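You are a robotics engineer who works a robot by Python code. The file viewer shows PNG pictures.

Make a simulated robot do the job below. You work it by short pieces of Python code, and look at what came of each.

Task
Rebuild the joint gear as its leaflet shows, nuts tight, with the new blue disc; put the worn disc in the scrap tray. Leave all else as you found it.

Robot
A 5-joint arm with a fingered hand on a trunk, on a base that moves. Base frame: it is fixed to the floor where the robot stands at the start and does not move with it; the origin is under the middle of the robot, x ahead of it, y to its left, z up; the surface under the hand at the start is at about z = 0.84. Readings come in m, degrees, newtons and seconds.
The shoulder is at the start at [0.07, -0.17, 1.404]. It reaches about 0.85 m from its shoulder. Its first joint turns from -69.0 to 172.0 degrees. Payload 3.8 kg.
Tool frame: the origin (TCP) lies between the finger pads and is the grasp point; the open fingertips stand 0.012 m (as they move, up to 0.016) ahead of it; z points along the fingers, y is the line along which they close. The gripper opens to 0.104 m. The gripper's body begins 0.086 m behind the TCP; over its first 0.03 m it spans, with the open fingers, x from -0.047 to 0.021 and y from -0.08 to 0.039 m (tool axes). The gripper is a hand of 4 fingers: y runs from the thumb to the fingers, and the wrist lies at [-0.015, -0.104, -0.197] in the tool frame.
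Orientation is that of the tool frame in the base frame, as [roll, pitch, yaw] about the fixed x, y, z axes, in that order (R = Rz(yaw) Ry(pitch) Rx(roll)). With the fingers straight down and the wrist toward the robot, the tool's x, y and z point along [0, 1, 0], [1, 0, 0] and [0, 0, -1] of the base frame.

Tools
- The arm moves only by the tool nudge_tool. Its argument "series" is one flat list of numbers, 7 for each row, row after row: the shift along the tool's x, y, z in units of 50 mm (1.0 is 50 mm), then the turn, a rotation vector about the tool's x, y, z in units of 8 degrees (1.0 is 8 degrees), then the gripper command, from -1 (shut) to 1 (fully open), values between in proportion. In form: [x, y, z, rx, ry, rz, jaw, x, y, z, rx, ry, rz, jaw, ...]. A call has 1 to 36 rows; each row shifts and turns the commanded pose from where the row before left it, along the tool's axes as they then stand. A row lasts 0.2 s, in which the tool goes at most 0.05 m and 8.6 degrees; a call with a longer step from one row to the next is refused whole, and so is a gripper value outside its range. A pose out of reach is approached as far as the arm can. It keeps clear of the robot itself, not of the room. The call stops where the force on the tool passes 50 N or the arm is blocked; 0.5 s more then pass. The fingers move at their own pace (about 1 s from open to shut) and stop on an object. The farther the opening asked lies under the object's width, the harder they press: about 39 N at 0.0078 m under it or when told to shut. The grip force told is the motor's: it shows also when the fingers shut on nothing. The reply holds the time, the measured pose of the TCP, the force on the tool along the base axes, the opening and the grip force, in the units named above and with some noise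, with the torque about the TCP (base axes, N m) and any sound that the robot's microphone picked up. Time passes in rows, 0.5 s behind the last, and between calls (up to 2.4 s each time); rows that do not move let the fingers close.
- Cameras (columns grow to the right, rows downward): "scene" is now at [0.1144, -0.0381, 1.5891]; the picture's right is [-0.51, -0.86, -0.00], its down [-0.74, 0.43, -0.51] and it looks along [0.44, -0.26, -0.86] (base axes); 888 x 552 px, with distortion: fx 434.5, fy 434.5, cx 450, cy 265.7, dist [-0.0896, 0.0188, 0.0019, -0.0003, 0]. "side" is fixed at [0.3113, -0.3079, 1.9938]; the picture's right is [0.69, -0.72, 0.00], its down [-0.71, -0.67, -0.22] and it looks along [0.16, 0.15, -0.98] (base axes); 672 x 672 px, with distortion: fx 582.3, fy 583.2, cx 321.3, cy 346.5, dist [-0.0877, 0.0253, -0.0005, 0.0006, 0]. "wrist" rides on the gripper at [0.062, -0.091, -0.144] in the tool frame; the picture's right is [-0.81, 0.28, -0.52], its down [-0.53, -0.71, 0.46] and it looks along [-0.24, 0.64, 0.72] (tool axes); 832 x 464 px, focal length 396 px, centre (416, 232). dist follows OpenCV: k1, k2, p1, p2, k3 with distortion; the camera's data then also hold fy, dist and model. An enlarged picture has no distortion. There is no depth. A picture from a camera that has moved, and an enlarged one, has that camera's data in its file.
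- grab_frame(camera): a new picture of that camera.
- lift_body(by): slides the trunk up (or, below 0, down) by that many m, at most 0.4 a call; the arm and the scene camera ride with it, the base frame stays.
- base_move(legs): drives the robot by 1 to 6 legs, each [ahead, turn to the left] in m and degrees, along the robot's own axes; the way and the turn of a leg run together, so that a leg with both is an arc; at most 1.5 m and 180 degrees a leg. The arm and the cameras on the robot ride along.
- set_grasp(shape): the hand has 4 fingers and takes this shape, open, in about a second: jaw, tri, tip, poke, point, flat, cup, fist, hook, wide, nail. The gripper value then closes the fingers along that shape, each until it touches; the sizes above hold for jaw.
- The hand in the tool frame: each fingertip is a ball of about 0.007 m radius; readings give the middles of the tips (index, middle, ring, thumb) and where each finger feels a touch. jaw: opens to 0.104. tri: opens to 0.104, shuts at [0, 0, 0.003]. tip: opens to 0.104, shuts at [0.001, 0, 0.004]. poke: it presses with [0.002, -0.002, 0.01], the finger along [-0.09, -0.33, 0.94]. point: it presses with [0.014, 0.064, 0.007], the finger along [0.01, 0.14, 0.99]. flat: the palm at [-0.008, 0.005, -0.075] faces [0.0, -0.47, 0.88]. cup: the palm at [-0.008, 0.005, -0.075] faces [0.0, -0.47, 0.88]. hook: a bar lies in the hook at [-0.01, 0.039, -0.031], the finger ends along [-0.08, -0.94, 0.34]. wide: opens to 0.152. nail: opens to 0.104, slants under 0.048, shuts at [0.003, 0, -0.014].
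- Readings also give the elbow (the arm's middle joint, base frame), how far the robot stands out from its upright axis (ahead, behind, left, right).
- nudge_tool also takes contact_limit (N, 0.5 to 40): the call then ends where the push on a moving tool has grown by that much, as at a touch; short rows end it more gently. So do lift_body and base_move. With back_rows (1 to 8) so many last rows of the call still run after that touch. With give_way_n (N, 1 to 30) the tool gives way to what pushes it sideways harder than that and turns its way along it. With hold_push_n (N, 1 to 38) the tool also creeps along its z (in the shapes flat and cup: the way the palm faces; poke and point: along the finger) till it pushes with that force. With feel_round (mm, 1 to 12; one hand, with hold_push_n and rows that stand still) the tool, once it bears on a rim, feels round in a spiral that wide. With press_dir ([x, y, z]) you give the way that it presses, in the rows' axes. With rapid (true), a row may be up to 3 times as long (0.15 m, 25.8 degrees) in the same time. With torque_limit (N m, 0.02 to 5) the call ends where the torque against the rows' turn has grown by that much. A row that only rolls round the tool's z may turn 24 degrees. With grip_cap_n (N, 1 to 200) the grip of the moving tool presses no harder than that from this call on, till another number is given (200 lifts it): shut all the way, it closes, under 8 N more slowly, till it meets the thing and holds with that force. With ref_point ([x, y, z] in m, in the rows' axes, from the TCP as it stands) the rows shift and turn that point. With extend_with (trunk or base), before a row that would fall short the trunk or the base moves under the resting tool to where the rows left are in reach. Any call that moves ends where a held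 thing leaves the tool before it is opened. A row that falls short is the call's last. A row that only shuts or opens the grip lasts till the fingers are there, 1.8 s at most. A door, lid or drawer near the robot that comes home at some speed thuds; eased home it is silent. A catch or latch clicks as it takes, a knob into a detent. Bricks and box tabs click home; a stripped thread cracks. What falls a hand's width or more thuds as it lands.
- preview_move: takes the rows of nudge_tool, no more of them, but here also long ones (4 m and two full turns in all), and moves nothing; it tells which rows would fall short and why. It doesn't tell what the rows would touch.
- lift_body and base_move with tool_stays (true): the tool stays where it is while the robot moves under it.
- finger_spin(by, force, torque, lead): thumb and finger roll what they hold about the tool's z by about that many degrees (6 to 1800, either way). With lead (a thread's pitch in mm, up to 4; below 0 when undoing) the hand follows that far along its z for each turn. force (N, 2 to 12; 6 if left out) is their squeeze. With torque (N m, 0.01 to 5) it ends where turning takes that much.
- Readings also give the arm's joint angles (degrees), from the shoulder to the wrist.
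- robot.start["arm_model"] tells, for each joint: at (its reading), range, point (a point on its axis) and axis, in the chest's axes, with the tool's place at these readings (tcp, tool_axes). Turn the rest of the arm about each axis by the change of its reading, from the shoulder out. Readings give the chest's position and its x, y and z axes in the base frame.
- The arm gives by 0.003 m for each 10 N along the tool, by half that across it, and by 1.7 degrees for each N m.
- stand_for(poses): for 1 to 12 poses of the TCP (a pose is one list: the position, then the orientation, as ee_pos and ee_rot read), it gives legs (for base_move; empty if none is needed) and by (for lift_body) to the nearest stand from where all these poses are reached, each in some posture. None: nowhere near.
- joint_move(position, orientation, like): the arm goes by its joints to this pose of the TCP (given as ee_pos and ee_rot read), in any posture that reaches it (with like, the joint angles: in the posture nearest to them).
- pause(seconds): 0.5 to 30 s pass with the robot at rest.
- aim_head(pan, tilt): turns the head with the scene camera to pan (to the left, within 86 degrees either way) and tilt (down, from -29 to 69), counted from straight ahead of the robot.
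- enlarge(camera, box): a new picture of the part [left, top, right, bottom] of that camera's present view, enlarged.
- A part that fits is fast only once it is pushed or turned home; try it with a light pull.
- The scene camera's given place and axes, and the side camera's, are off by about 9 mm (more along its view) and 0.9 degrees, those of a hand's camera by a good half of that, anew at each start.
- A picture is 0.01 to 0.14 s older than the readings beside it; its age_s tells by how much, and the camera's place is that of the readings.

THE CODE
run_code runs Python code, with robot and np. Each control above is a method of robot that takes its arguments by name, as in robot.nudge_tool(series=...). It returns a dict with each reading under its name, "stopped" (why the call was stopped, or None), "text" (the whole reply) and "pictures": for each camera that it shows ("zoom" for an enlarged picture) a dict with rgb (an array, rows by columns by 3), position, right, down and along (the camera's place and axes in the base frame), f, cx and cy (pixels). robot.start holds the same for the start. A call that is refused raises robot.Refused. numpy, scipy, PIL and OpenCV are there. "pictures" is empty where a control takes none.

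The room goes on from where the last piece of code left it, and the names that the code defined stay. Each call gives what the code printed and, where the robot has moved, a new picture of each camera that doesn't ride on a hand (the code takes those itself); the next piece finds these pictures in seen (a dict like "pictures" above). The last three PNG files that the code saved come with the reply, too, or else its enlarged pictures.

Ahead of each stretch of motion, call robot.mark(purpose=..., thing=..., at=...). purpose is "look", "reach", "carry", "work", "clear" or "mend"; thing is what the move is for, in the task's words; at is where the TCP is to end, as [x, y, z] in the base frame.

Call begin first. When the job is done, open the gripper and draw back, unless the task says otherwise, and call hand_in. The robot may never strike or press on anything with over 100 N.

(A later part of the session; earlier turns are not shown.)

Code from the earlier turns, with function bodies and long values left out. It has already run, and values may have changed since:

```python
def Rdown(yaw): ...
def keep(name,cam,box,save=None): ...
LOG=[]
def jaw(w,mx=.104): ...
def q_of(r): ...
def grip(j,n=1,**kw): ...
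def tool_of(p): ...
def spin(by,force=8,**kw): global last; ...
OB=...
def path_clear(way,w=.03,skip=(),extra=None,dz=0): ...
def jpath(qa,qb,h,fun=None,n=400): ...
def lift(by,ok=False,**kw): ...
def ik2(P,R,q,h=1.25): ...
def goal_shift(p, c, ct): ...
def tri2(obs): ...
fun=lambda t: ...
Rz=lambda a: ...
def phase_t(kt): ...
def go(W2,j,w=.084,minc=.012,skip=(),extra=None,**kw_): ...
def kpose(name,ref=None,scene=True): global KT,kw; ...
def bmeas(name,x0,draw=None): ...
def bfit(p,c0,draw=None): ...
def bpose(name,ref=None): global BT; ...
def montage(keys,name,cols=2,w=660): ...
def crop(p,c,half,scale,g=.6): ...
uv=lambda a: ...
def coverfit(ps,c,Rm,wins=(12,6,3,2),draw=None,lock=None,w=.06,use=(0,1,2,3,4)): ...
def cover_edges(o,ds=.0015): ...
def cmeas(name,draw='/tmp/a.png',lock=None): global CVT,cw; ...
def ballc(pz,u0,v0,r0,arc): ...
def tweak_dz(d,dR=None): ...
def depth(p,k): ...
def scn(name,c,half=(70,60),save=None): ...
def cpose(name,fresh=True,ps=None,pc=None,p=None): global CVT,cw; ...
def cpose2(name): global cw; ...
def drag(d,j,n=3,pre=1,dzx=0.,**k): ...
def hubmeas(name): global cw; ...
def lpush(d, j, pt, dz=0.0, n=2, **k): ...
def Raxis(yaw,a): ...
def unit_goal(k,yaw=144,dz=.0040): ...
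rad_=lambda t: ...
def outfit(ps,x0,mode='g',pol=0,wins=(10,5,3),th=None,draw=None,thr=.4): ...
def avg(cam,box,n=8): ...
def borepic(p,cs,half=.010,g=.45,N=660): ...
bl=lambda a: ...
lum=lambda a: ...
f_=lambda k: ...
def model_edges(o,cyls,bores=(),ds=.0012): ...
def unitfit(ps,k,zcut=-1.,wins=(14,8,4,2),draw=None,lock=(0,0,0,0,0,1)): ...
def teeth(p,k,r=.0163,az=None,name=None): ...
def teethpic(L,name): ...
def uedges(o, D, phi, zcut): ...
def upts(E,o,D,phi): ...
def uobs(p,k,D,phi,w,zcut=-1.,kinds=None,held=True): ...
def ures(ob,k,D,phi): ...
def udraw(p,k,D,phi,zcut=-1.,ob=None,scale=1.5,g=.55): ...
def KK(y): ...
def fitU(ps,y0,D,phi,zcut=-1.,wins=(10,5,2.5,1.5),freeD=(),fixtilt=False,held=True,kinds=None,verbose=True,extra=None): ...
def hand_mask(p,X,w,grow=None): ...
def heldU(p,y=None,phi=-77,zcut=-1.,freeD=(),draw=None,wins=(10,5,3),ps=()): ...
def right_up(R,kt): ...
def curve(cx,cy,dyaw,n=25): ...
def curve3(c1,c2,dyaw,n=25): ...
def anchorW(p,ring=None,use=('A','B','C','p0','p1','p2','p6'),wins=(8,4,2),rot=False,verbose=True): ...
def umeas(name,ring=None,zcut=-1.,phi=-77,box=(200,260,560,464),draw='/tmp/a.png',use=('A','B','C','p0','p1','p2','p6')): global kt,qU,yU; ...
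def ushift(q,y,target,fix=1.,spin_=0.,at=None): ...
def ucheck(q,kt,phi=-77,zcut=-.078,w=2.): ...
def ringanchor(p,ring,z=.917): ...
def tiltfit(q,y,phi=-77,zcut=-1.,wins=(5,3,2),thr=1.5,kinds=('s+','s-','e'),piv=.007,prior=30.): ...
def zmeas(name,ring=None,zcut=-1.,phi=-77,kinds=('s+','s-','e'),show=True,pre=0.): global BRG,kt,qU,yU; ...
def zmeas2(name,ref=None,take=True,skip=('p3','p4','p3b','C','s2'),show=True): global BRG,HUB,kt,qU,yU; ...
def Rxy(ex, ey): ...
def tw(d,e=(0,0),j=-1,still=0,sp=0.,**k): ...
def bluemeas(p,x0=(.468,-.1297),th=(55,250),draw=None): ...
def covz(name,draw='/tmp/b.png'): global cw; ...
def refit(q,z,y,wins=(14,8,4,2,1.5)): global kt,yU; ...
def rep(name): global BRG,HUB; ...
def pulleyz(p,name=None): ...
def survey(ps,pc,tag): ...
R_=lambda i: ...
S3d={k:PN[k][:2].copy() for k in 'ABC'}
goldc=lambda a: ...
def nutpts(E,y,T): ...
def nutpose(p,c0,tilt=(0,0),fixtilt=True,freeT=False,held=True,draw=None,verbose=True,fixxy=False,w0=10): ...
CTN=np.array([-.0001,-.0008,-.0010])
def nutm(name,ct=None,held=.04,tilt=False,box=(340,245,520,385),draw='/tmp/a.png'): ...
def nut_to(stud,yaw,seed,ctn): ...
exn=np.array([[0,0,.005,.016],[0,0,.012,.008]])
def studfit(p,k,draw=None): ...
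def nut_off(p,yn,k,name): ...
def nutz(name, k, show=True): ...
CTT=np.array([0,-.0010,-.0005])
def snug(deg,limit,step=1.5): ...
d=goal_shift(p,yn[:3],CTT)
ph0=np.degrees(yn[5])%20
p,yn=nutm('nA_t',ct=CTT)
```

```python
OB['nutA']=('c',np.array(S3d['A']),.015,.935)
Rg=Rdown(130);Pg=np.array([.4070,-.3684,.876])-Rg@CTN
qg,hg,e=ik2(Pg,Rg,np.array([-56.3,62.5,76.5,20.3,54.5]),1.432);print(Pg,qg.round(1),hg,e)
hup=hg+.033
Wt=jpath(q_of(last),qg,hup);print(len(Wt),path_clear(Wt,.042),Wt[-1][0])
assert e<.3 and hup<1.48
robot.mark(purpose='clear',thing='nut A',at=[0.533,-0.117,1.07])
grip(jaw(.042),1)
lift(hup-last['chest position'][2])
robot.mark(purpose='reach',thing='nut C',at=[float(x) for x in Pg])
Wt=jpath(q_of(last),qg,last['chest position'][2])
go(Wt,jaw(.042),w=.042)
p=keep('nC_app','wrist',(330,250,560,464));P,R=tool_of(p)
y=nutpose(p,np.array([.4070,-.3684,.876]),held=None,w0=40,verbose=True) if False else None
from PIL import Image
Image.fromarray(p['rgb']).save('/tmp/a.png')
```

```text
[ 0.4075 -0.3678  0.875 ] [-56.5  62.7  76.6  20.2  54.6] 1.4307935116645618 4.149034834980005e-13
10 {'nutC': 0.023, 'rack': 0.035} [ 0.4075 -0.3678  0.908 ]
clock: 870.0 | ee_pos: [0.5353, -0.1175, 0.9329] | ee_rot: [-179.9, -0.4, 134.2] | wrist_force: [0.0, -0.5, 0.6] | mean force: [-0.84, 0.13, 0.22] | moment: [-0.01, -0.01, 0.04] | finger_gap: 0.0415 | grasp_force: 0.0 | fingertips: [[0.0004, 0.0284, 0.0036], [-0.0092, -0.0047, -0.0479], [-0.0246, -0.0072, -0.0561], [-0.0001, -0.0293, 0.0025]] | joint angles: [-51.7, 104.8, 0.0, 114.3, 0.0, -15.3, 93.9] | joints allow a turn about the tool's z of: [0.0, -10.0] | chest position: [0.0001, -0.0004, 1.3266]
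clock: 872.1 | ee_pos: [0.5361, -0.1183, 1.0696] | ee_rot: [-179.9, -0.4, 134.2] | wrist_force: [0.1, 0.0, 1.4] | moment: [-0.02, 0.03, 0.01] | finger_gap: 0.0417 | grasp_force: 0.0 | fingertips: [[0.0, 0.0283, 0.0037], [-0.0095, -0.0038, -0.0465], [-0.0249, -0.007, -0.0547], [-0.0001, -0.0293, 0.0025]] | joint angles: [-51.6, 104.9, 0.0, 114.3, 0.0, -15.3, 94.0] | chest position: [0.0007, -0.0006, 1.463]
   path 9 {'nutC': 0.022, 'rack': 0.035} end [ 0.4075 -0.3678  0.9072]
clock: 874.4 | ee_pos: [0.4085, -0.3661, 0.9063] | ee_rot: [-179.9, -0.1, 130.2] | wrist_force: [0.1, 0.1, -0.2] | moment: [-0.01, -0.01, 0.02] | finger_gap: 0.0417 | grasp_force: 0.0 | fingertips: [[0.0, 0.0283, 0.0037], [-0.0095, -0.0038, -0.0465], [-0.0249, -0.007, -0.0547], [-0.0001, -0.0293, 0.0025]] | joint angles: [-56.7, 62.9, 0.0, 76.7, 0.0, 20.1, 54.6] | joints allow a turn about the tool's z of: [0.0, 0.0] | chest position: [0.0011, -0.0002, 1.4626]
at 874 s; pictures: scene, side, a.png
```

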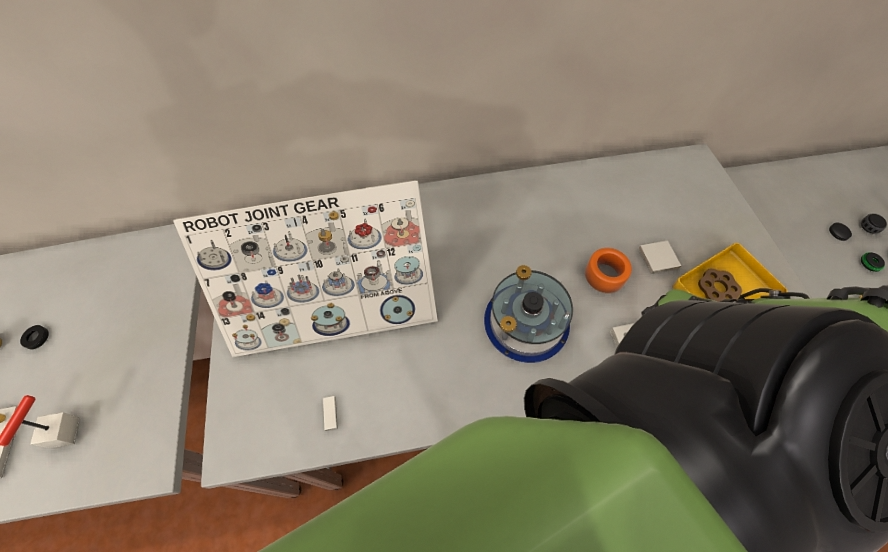

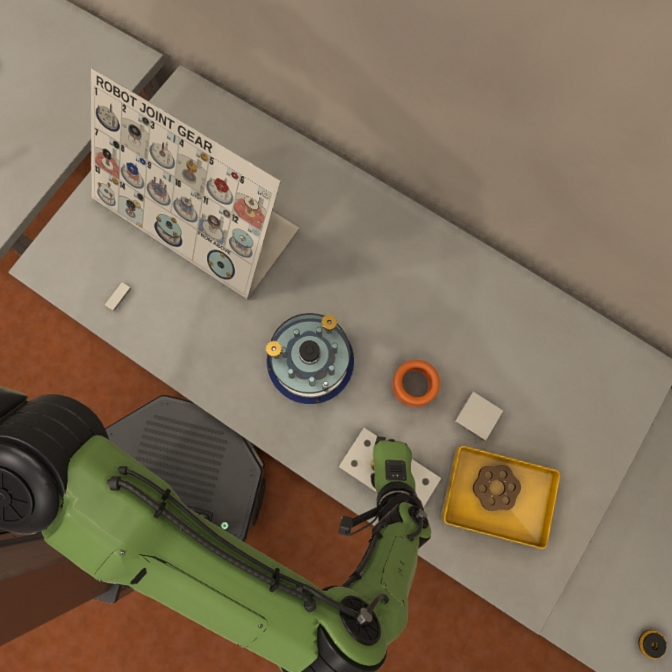

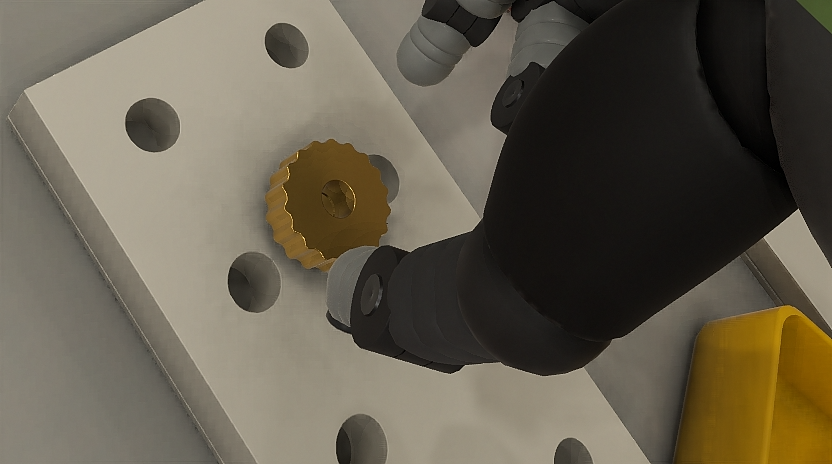

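```python
y=nutpose(p,np.array([.4070,-.3684,.876]),held=.055,w0=30,verbose=True)
y=nutpose(p,y[:3],held=.055,draw='/tmp/a.png')
d=goal_shift(p,y[:3],CTN);print('shift mm',(d*1000).round(2),tweak_dz(d[:2],np.eye(3)))
```

```text
nut [ 0.4079 -0.3681  0.8767] tilt [-0.  0.] phase 5.9 T 0.0092 inl 162 / 183 tool [-0.0004 -0.001   0.0292]
   nut [ 0.4079 -0.3681  0.8767] tilt [-0.  0.] phase 5.9 T 0.0092 inl 165 / 185 tool [-0.0004 -0.0009  0.0293]
shift mm [ -0.04  -0.34 -30.26] (3.096960518922387e-06, 3.258088240432853e-13)
at 874 s; pictures: a.png
```

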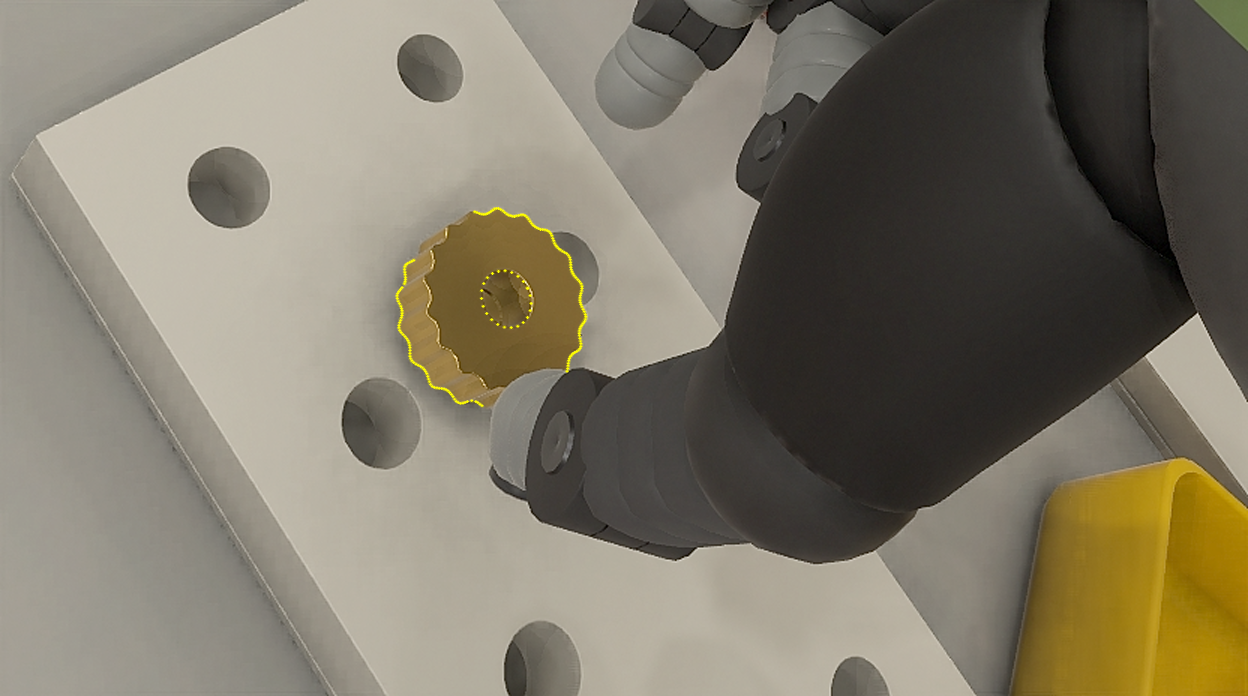

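```python
lift(-0.0305,contact_limit=4)
p,y=nutm('nC_pre',ct=CTN,held=.055)
d=goal_shift(p,y[:3],CTN);print('shift mm',(d*1000).round(2))
if np.linalg.norm(d[:2])<.0012 and abs(d[2])<.002:
    grip(-1,1,grip_cap_n=6)
    p,y=nutm('nC_held',ct=CTN,tilt=True)
    P,R=tool_of(p);ctn=R.T@(y[:3]-P);print(ctn.round(4))
```

```text
clock: 876.8 | ee_pos: [0.4093, -0.3678, 0.8762] | ee_rot: [-179.9, 0.0, 130.2] | wrist_force: [0.0, 0.5, -0.5] | moment: [0.01, -0.01, 0.01] | finger_gap: 0.0417 | grasp_force: 0.1 | fingertips: [[0.0, 0.0283, 0.0037], [-0.0095, -0.0038, -0.0465], [-0.0249, -0.007, -0.0547], [-0.0001, -0.0293, 0.0025]] | joint angles: [-56.6, 62.9, 0.0, 76.7, 0.0, 20.0, 54.6] | chest position: [-0.0003, -0.0007, 1.4313]
   nut [ 0.4075 -0.3685  0.8765] tilt [ 0. -0.] phase 5.8 T 0.0092 inl 131 / 165 tool [ 0.0003 -0.0016 -0.0012]
shift mm [-0.9  -0.22  0.24]
clock: 878.3 | ee_pos: [0.4091, -0.3677, 0.8763] | ee_rot: [-179.9, -0.1, 130.2] | wrist_force: [0.2, -0.3, 0.7] | mean force: [0.04, 0.01, 0.04] | moment: [0.01, -0.01, -0.02] | finger_gap: 0.0252 | grasp_force: 6.5 | fingertips: [[-0.0002, 0.0185, 0.0043], [-0.0091, -0.0031, -0.052], [-0.0249, -0.0075, -0.0598], [0.0003, -0.0205, 0.0015]] | touch: [[0.0002, 0.0141, 0.0047], -, -, [0.0008, -0.016, 0.0031]] | joint angles: [-56.6, 62.9, 0.0, 76.7, 0.0, 20.0, 54.6] | joints allow a turn about the tool's z of: [0.0, 0.0] | chest position: [-0.0002, -0.0006, 1.4315]
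   nut [ 0.408 -0.368  0.877] tilt [ 0.8 -0.7] phase 3.9 T 0.0092 inl 92 / 123 tool [ 0.0002 -0.0008 -0.0015]
[ 0.0002 -0.0008 -0.0015]
at 878 s; pictures: scene, side, a.png
```

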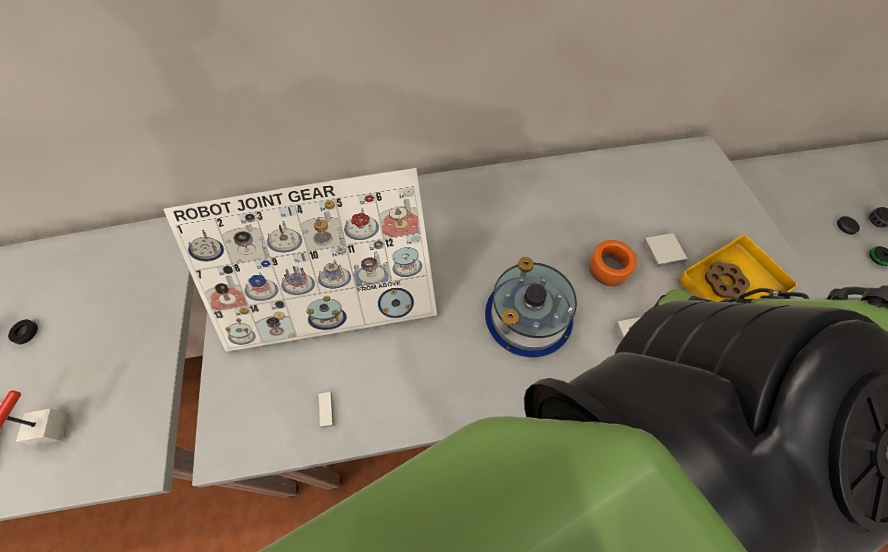

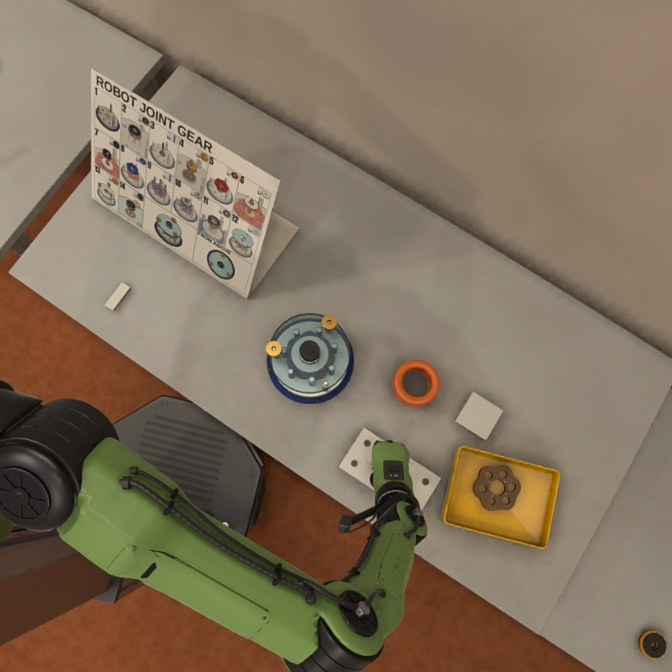

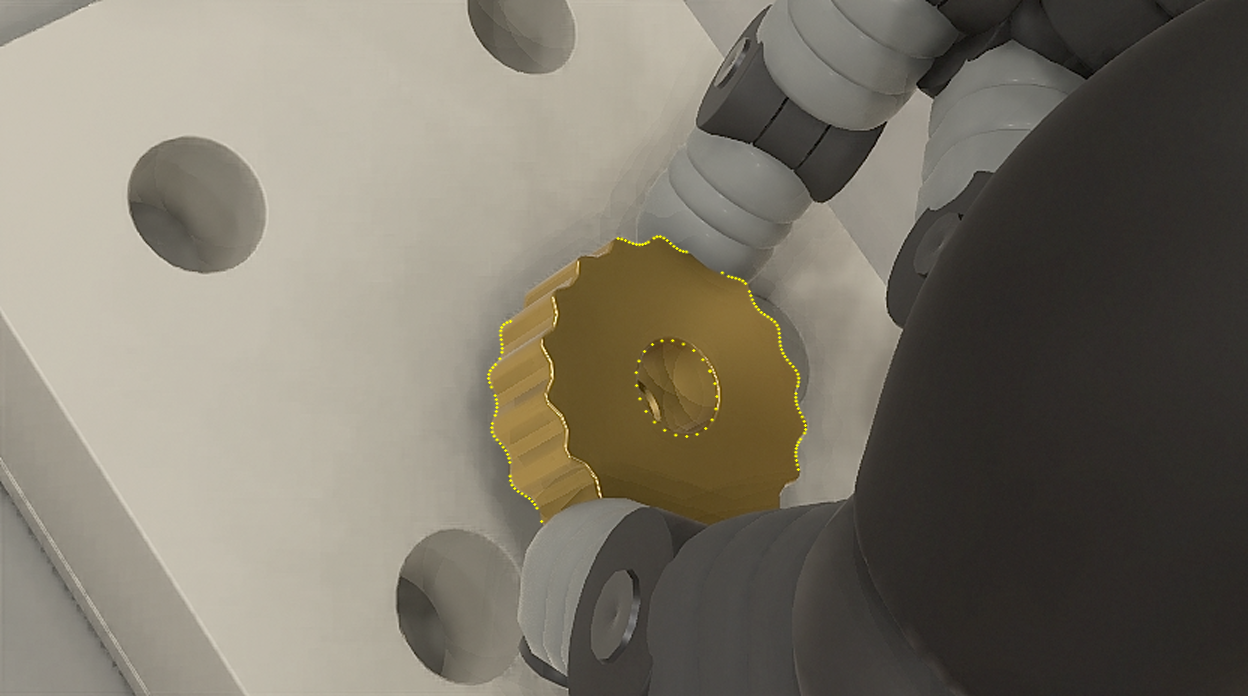

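```python
OB.pop('nutC')
Pc,qc,hc=nut_to('C',126,[-53,70.5,114.3,-24.2,70.2],ctn);print(Pc,qc.round(1),hc)
for hh in (hc+.024,hc+.03,hc+.04):
    Wt=jpath(q_of(last),qc,hh);print(round(hh,4),len(Wt),path_clear(Wt,.024,extra=exn),Wt[0][0].round(4),Wt[-1][0].round(4))
```

```text
[ 0.4469 -0.1933  0.9418] [-54.2  73.6 112.6 -18.8  68.8] 1.4270382866227764
1.451 6 {'gear': 0.013, 'rack': 0.013, 'bench': 0.034, 'studC': 0.014, 'pulley': 0.031} [ 0.4081 -0.3678  0.8957] [ 0.4469 -0.1933  0.9658]
1.457 6 {'gear': 0.017, 'rack': 0.019, 'studC': 0.017, 'pulley': 0.035} [ 0.4081 -0.3678  0.9017] [ 0.4469 -0.1933  0.9718]
1.467 6 {'gear': 0.025, 'rack': 0.029, 'studC': 0.023} [ 0.4081 -0.3678  0.9117] [ 0.4469 -0.1933  0.9818]
at 878 s; pictures: none, as the robot has not moved
```

```python
robot.mark(purpose='carry',thing='nut C onto its stud',at=[0.4469,-0.1933,0.938])
lift(1.457-last['chest position'][2])
Wt=jpath(q_of(last),qc,last['chest position'][2])
go(Wt,-1,w=.024,extra=exn,minc=.012)
p,yn=nutm('nC_over',ct=ctn,tilt=True)
P,R=tool_of(p);ctn=R.T@(yn[:3]-P);print(ctn.round(4))
o1,o2=nut_off(p,yn,'C','nC_over_s')
```

```text
clock: 879.3 | ee_pos: [0.4092, -0.3666, 0.9015] | ee_rot: [-179.9, -0.1, 130.2] | wrist_force: [0.4, 0.1, -0.1] | moment: [0.01, -0.01, 0.01] | finger_gap: 0.0247 | grasp_force: 6.0 | fingertips: [[-0.0006, 0.0192, 0.004], [-0.0089, -0.0018, -0.0579], [-0.0246, -0.0056, -0.0649], [0.0003, -0.0205, 0.0015]] | touch: [[-0.0012, 0.0136, 0.0047], -, -, [0.0002, -0.0152, 0.0038]] | joint angles: [-56.6, 62.7, 0.0, 76.7, 0.0, 19.9, 54.5] | chest position: [0.0004, -0.0005, 1.4576]
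   path 5 {'gear': 0.018, 'rack': 0.019, 'bench': 0.04, 'studC': 0.017, 'pulley': 0.035} end [ 0.4469 -0.1933  0.9723]
clock: 880.8 | ee_pos: [0.4486, -0.192, 0.9729] | ee_rot: [180.0, 0.1, 126.0] | wrist_force: [0.1, -0.6, -0.2] | moment: [0.0, 0.01, 0.02] | finger_gap: 0.0247 | grasp_force: 6.1 | fingertips: [[-0.0006, 0.0192, 0.004], [-0.0089, -0.0018, -0.0579], [-0.0259, -0.004, -0.0663], [0.0003, -0.0205, 0.0015]] | touch: [[-0.0007, 0.0137, 0.0044], -, -, [0.0, -0.0151, 0.0034]] | joint angles: [-54.1, 73.7, 0.0, 112.6, 0.0, -19.0, 68.9] | joints allow a turn about the tool's z of: [50.0, 0.0] | chest position: [-0.0008, 0.0006, 1.4577]
   nut [ 0.4481 -0.1933  0.9749] tilt [-0.1  0.1] phase 20.0 T 0.0092 inl 121 / 135 tool [-0.0002 -0.0005 -0.0008]
[-0.0002 -0.0005 -0.0008]
   stud [ 0.4468 -0.1939] [ 0.4472 -0.1939]
   wrist: stud - nut bottom mm [-1.1  -0.64] stud - nut top [-1.09 -0.66] nut z 0.9749
   stud [ 0.4462 -0.1942] [ 0.4466 -0.1944]
   scene: stud - nut top [-1.42 -1.67] scene z 0.9738
at 881 s; pictures: scene, side, a.png, b.png, c.png
```

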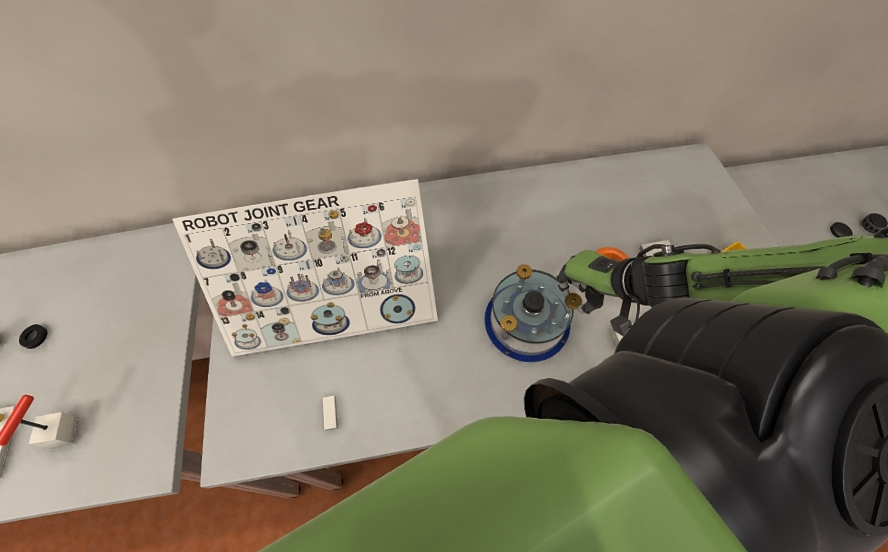

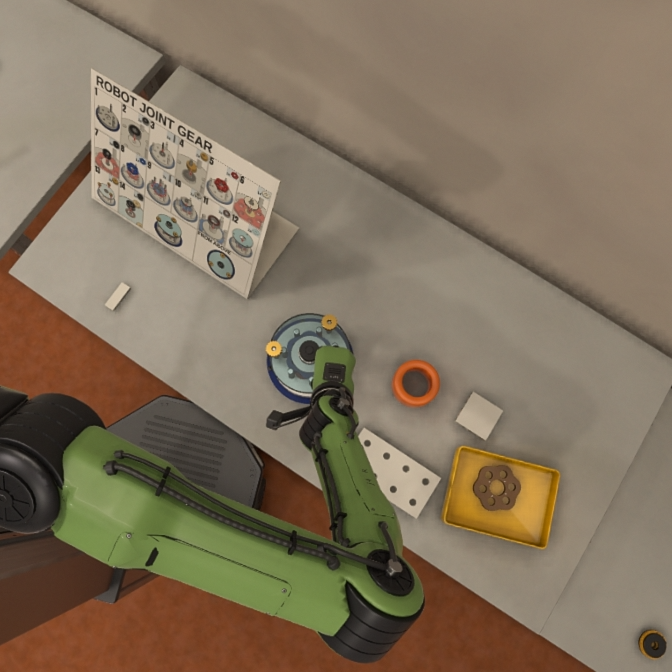

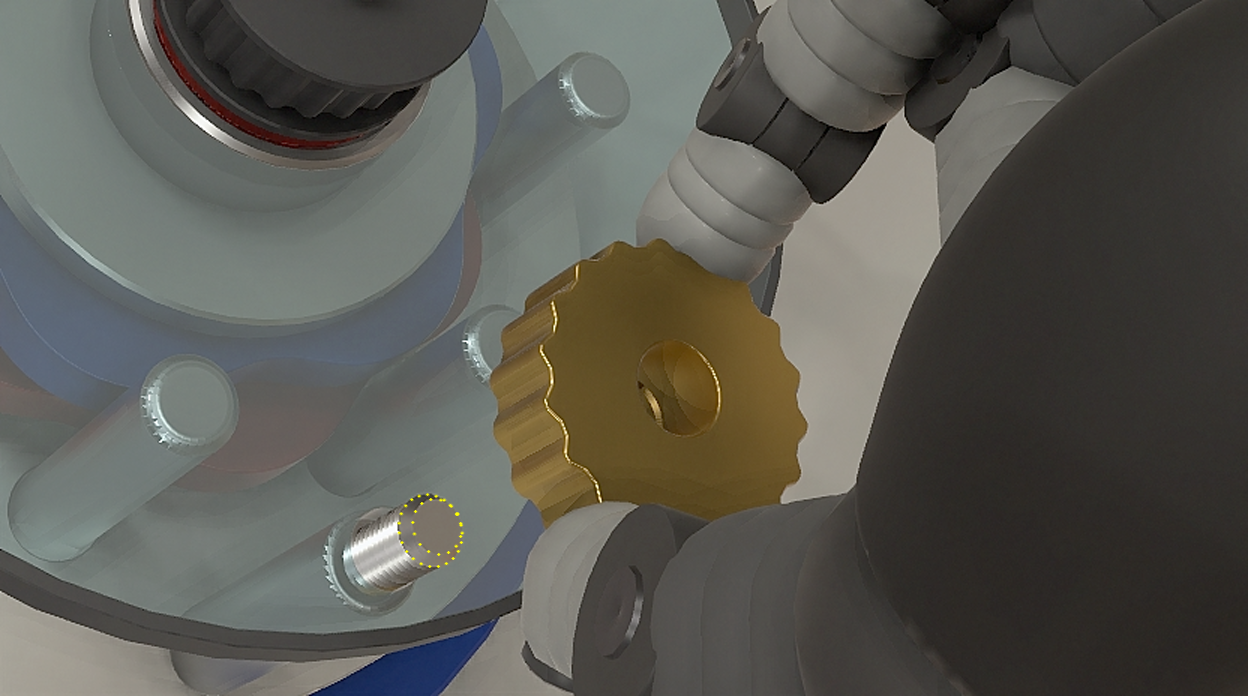

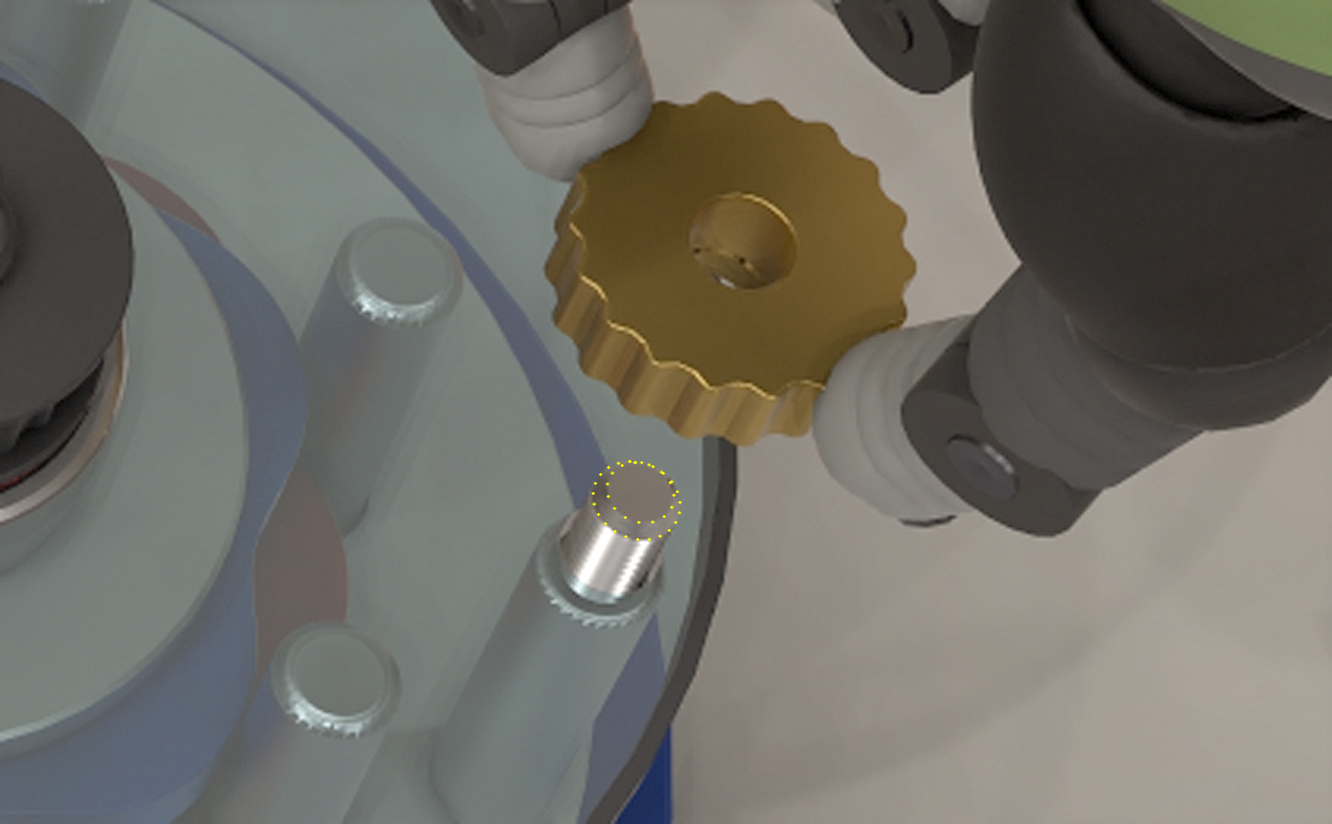

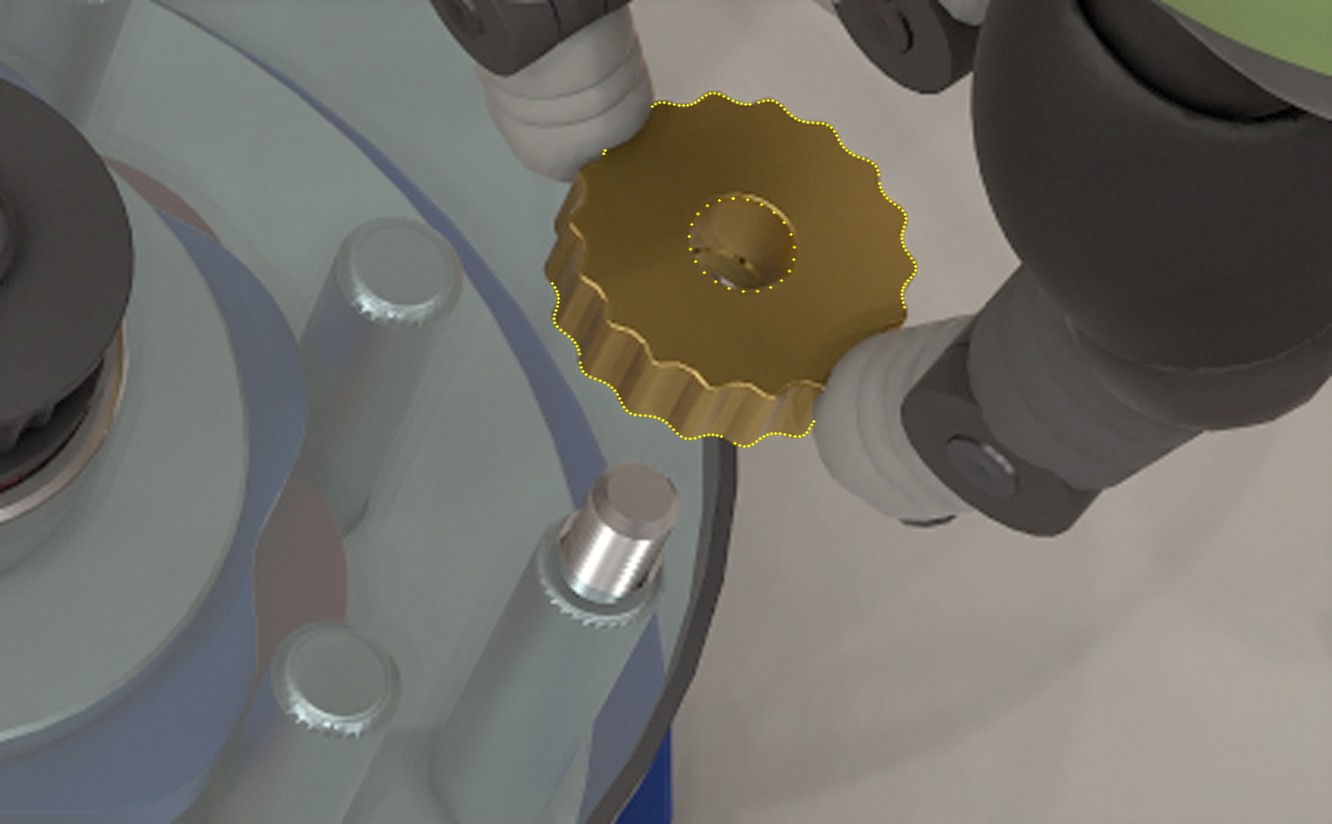

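```python
tw((-.0013,-.0010))
p,yn=nutm('nC_over2',ct=ctn)
o1,o2=nut_off(p,yn,'C','nC_over2_s')
```

```text
dz mm -1.42
clock: 881.3 | ee_pos: [0.4471, -0.1946, 0.9713] | ee_rot: [-179.9, 0.0, 126.0] | wrist_force: [-0.2, -0.9, 0.0] | moment: [-0.01, 0.02, 0.0] | finger_gap: 0.0247 | grasp_force: 5.9 | fingertips: [[-0.0006, 0.0192, 0.004], [-0.0089, -0.0018, -0.0579], [-0.0259, -0.004, -0.0663], [0.0003, -0.0205, 0.0015]] | touch: [[-0.0011, 0.0136, 0.0043], -, -, [0.0001, -0.0147, 0.0034]] | joint angles: [-54.2, 73.6, 0.0, 112.4, 0.0, -18.7, 68.8] | joints allow a turn about the tool's z of: [50.0, 0.0] | chest position: [0.0003, 0.0013, 1.4583]
   nut [ 0.4469 -0.1944  0.9713] tilt [ 0. -0.] phase 19.9 T 0.0092 inl 118 / 132 tool [-0.0002 -0.0004 -0.0006]
   stud [ 0.446  -0.1936] [ 0.4464 -0.1936]
   wrist: stud - nut bottom mm [-0.69  0.8 ] stud - nut top [-0.69  0.8 ] nut z 0.9713
   stud [ 0.4462 -0.194 ] [ 0.4465 -0.1942]
   scene: stud - nut top [-1.13  0.26] scene z 0.9722
at 881 s; pictures: scene, side, a.png, b.png, c.png
```

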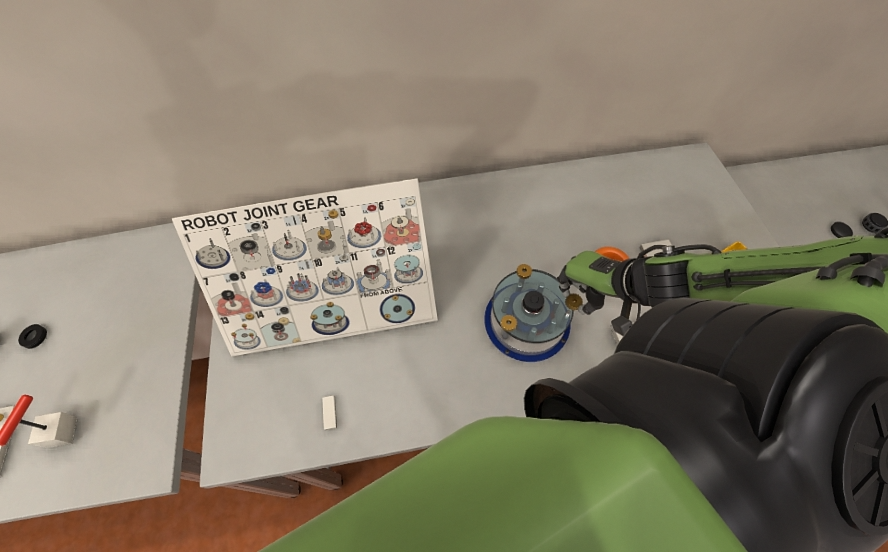

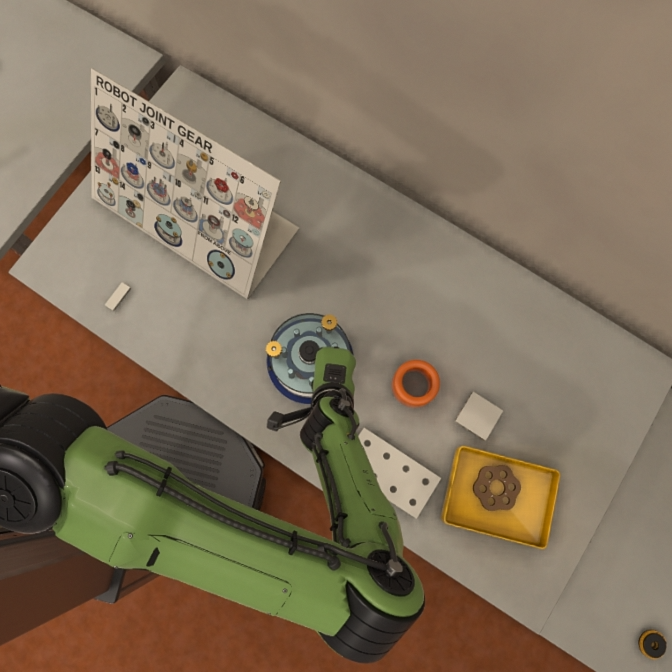

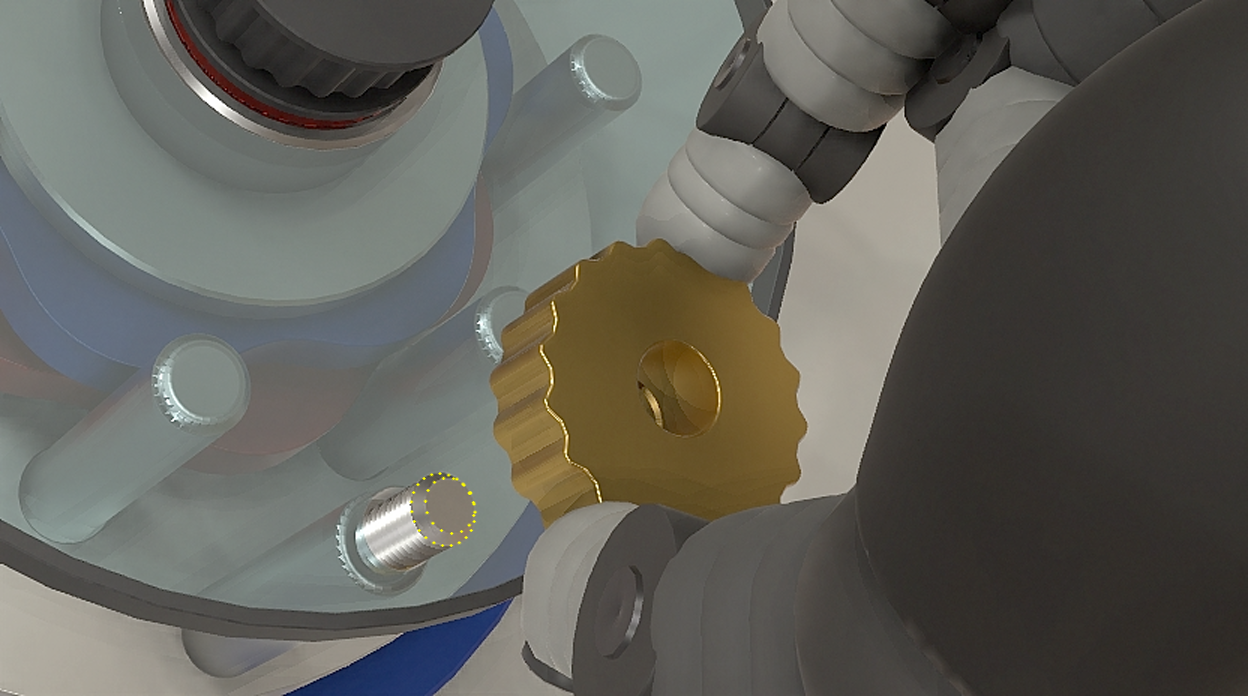

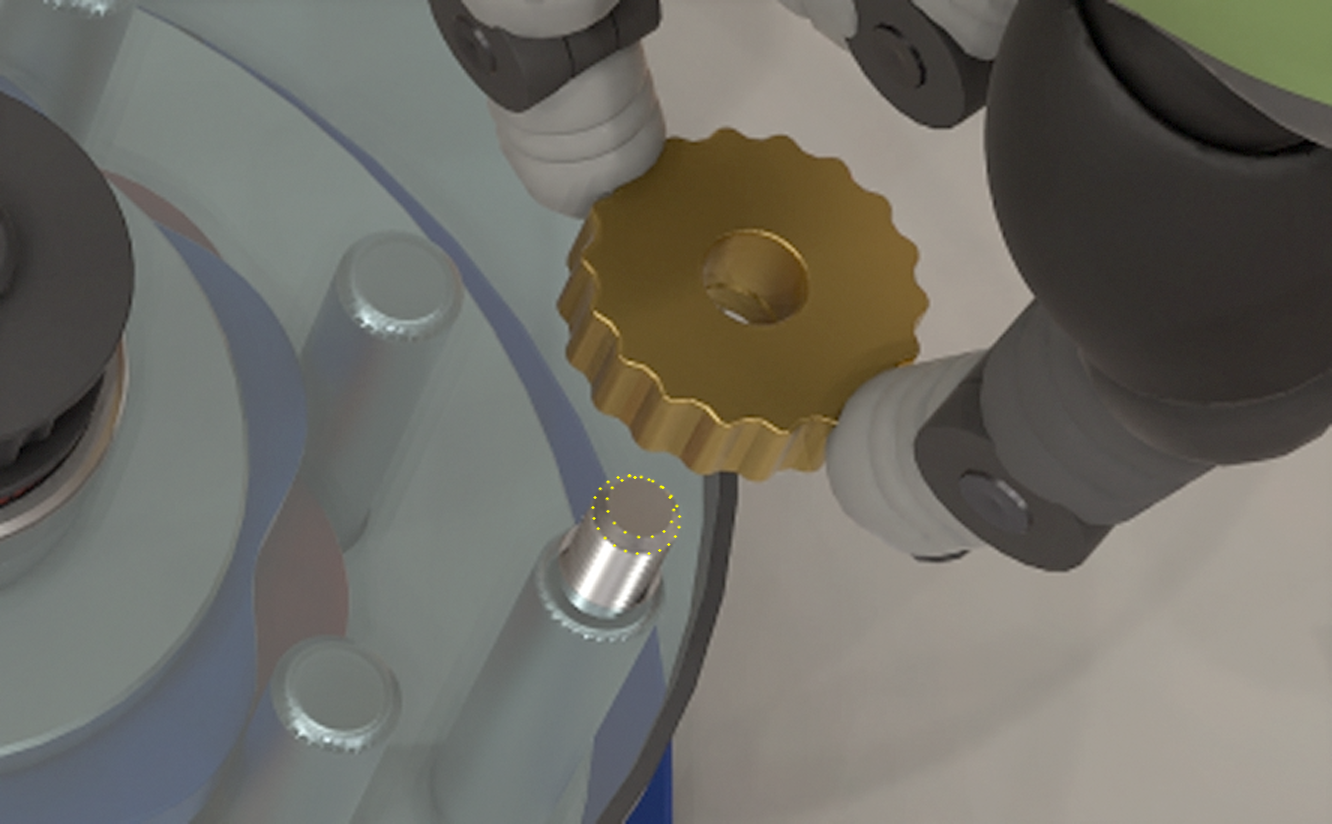

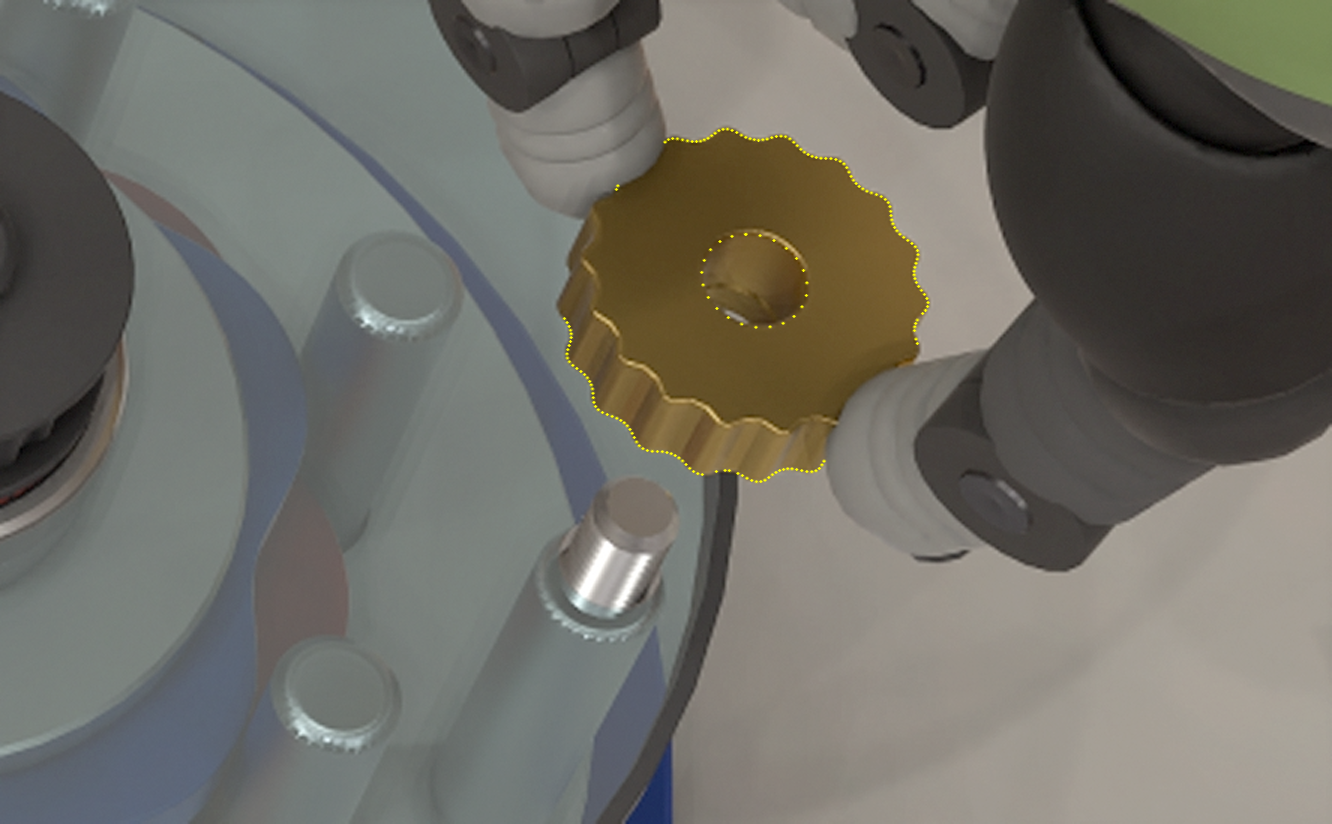

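```python
lift(-0.024)
r=lift(-0.013,ok=True,contact_limit=2)
print(last['stopped'],last['ee_pos'],last['wrist_force'],last['finger_gap'])
p,yn=nutm('nC_down',ct=ctn,tilt=True)
P,R=tool_of(p);print('nut',yn[:3].round(4),'in tool',(R.T@(yn[:3]-P)).round(4))
print(nutz('nC_dz','C'))
```

```text
clock: 882.3 | ee_pos: [0.4479, -0.1931, 0.9477] | ee_rot: [179.9, 0.0, 126.0] | wrist_force: [-0.3, 0.0, -0.9] | moment: [-0.03, -0.02, 0.02] | finger_gap: 0.0247 | grasp_force: 6.0 | fingertips: [[-0.0006, 0.0192, 0.004], [-0.0089, -0.0018, -0.0579], [-0.0259, -0.004, -0.0663], [0.0003, -0.0205, 0.0015]] | touch: [[-0.0001, 0.0144, 0.0046], -, -, [0.0003, -0.0152, 0.0031]] | joint angles: [-54.1, 73.3, 0.0, 112.4, 0.0, -18.7, 68.6] | chest position: [0.001, 0.0001, 1.4327]
clock: 883.4 | ee_pos: [0.4489, -0.1941, 0.9436] | ee_rot: [-179.9, 0.0, 126.0] | wrist_force: [-0.6, 0.1, -1.0] | moment: [-0.03, 0.01, 0.01] | finger_gap: 0.0247 | grasp_force: 6.0 | fingertips: [[-0.0006, 0.0192, 0.004], [-0.0089, -0.0018, -0.0579], [-0.0259, -0.004, -0.0663], [0.0003, -0.0205, 0.0015]] | touch: [[-0.0005, 0.0141, 0.0032], -, -, [0.0004, -0.0147, 0.0028]] | joint angles: [-54.2, 73.6, 0.0, 112.3, 0.0, -18.6, 68.9] | chest position: [0.0004, 0.0006, 1.4302] | stopped: the force on the tool changed by as much as was asked; the commanded pose is now the measured one
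the force on the tool changed by as much as was asked; the commanded pose is now the measured one [0.4489, -0.1941, 0.9436] [-0.6, 0.1, -1.0] 0.0247
   nut [ 0.4482 -0.1944  0.9431] tilt [2.7 0.1] phase 20.0 T 0.0092 inl 117 / 129 tool [-0.0006 -0.0002 -0.0015]
nut [ 0.4482 -0.1944  0.9431] in tool [-0.0006 -0.0002 -0.0015]
   scene: nut top z 0.9491 aside mm [0.1  0.15] phase 1.2
0.9490811558709633
at 883 s; pictures: scene, side, a.png, b.png
```

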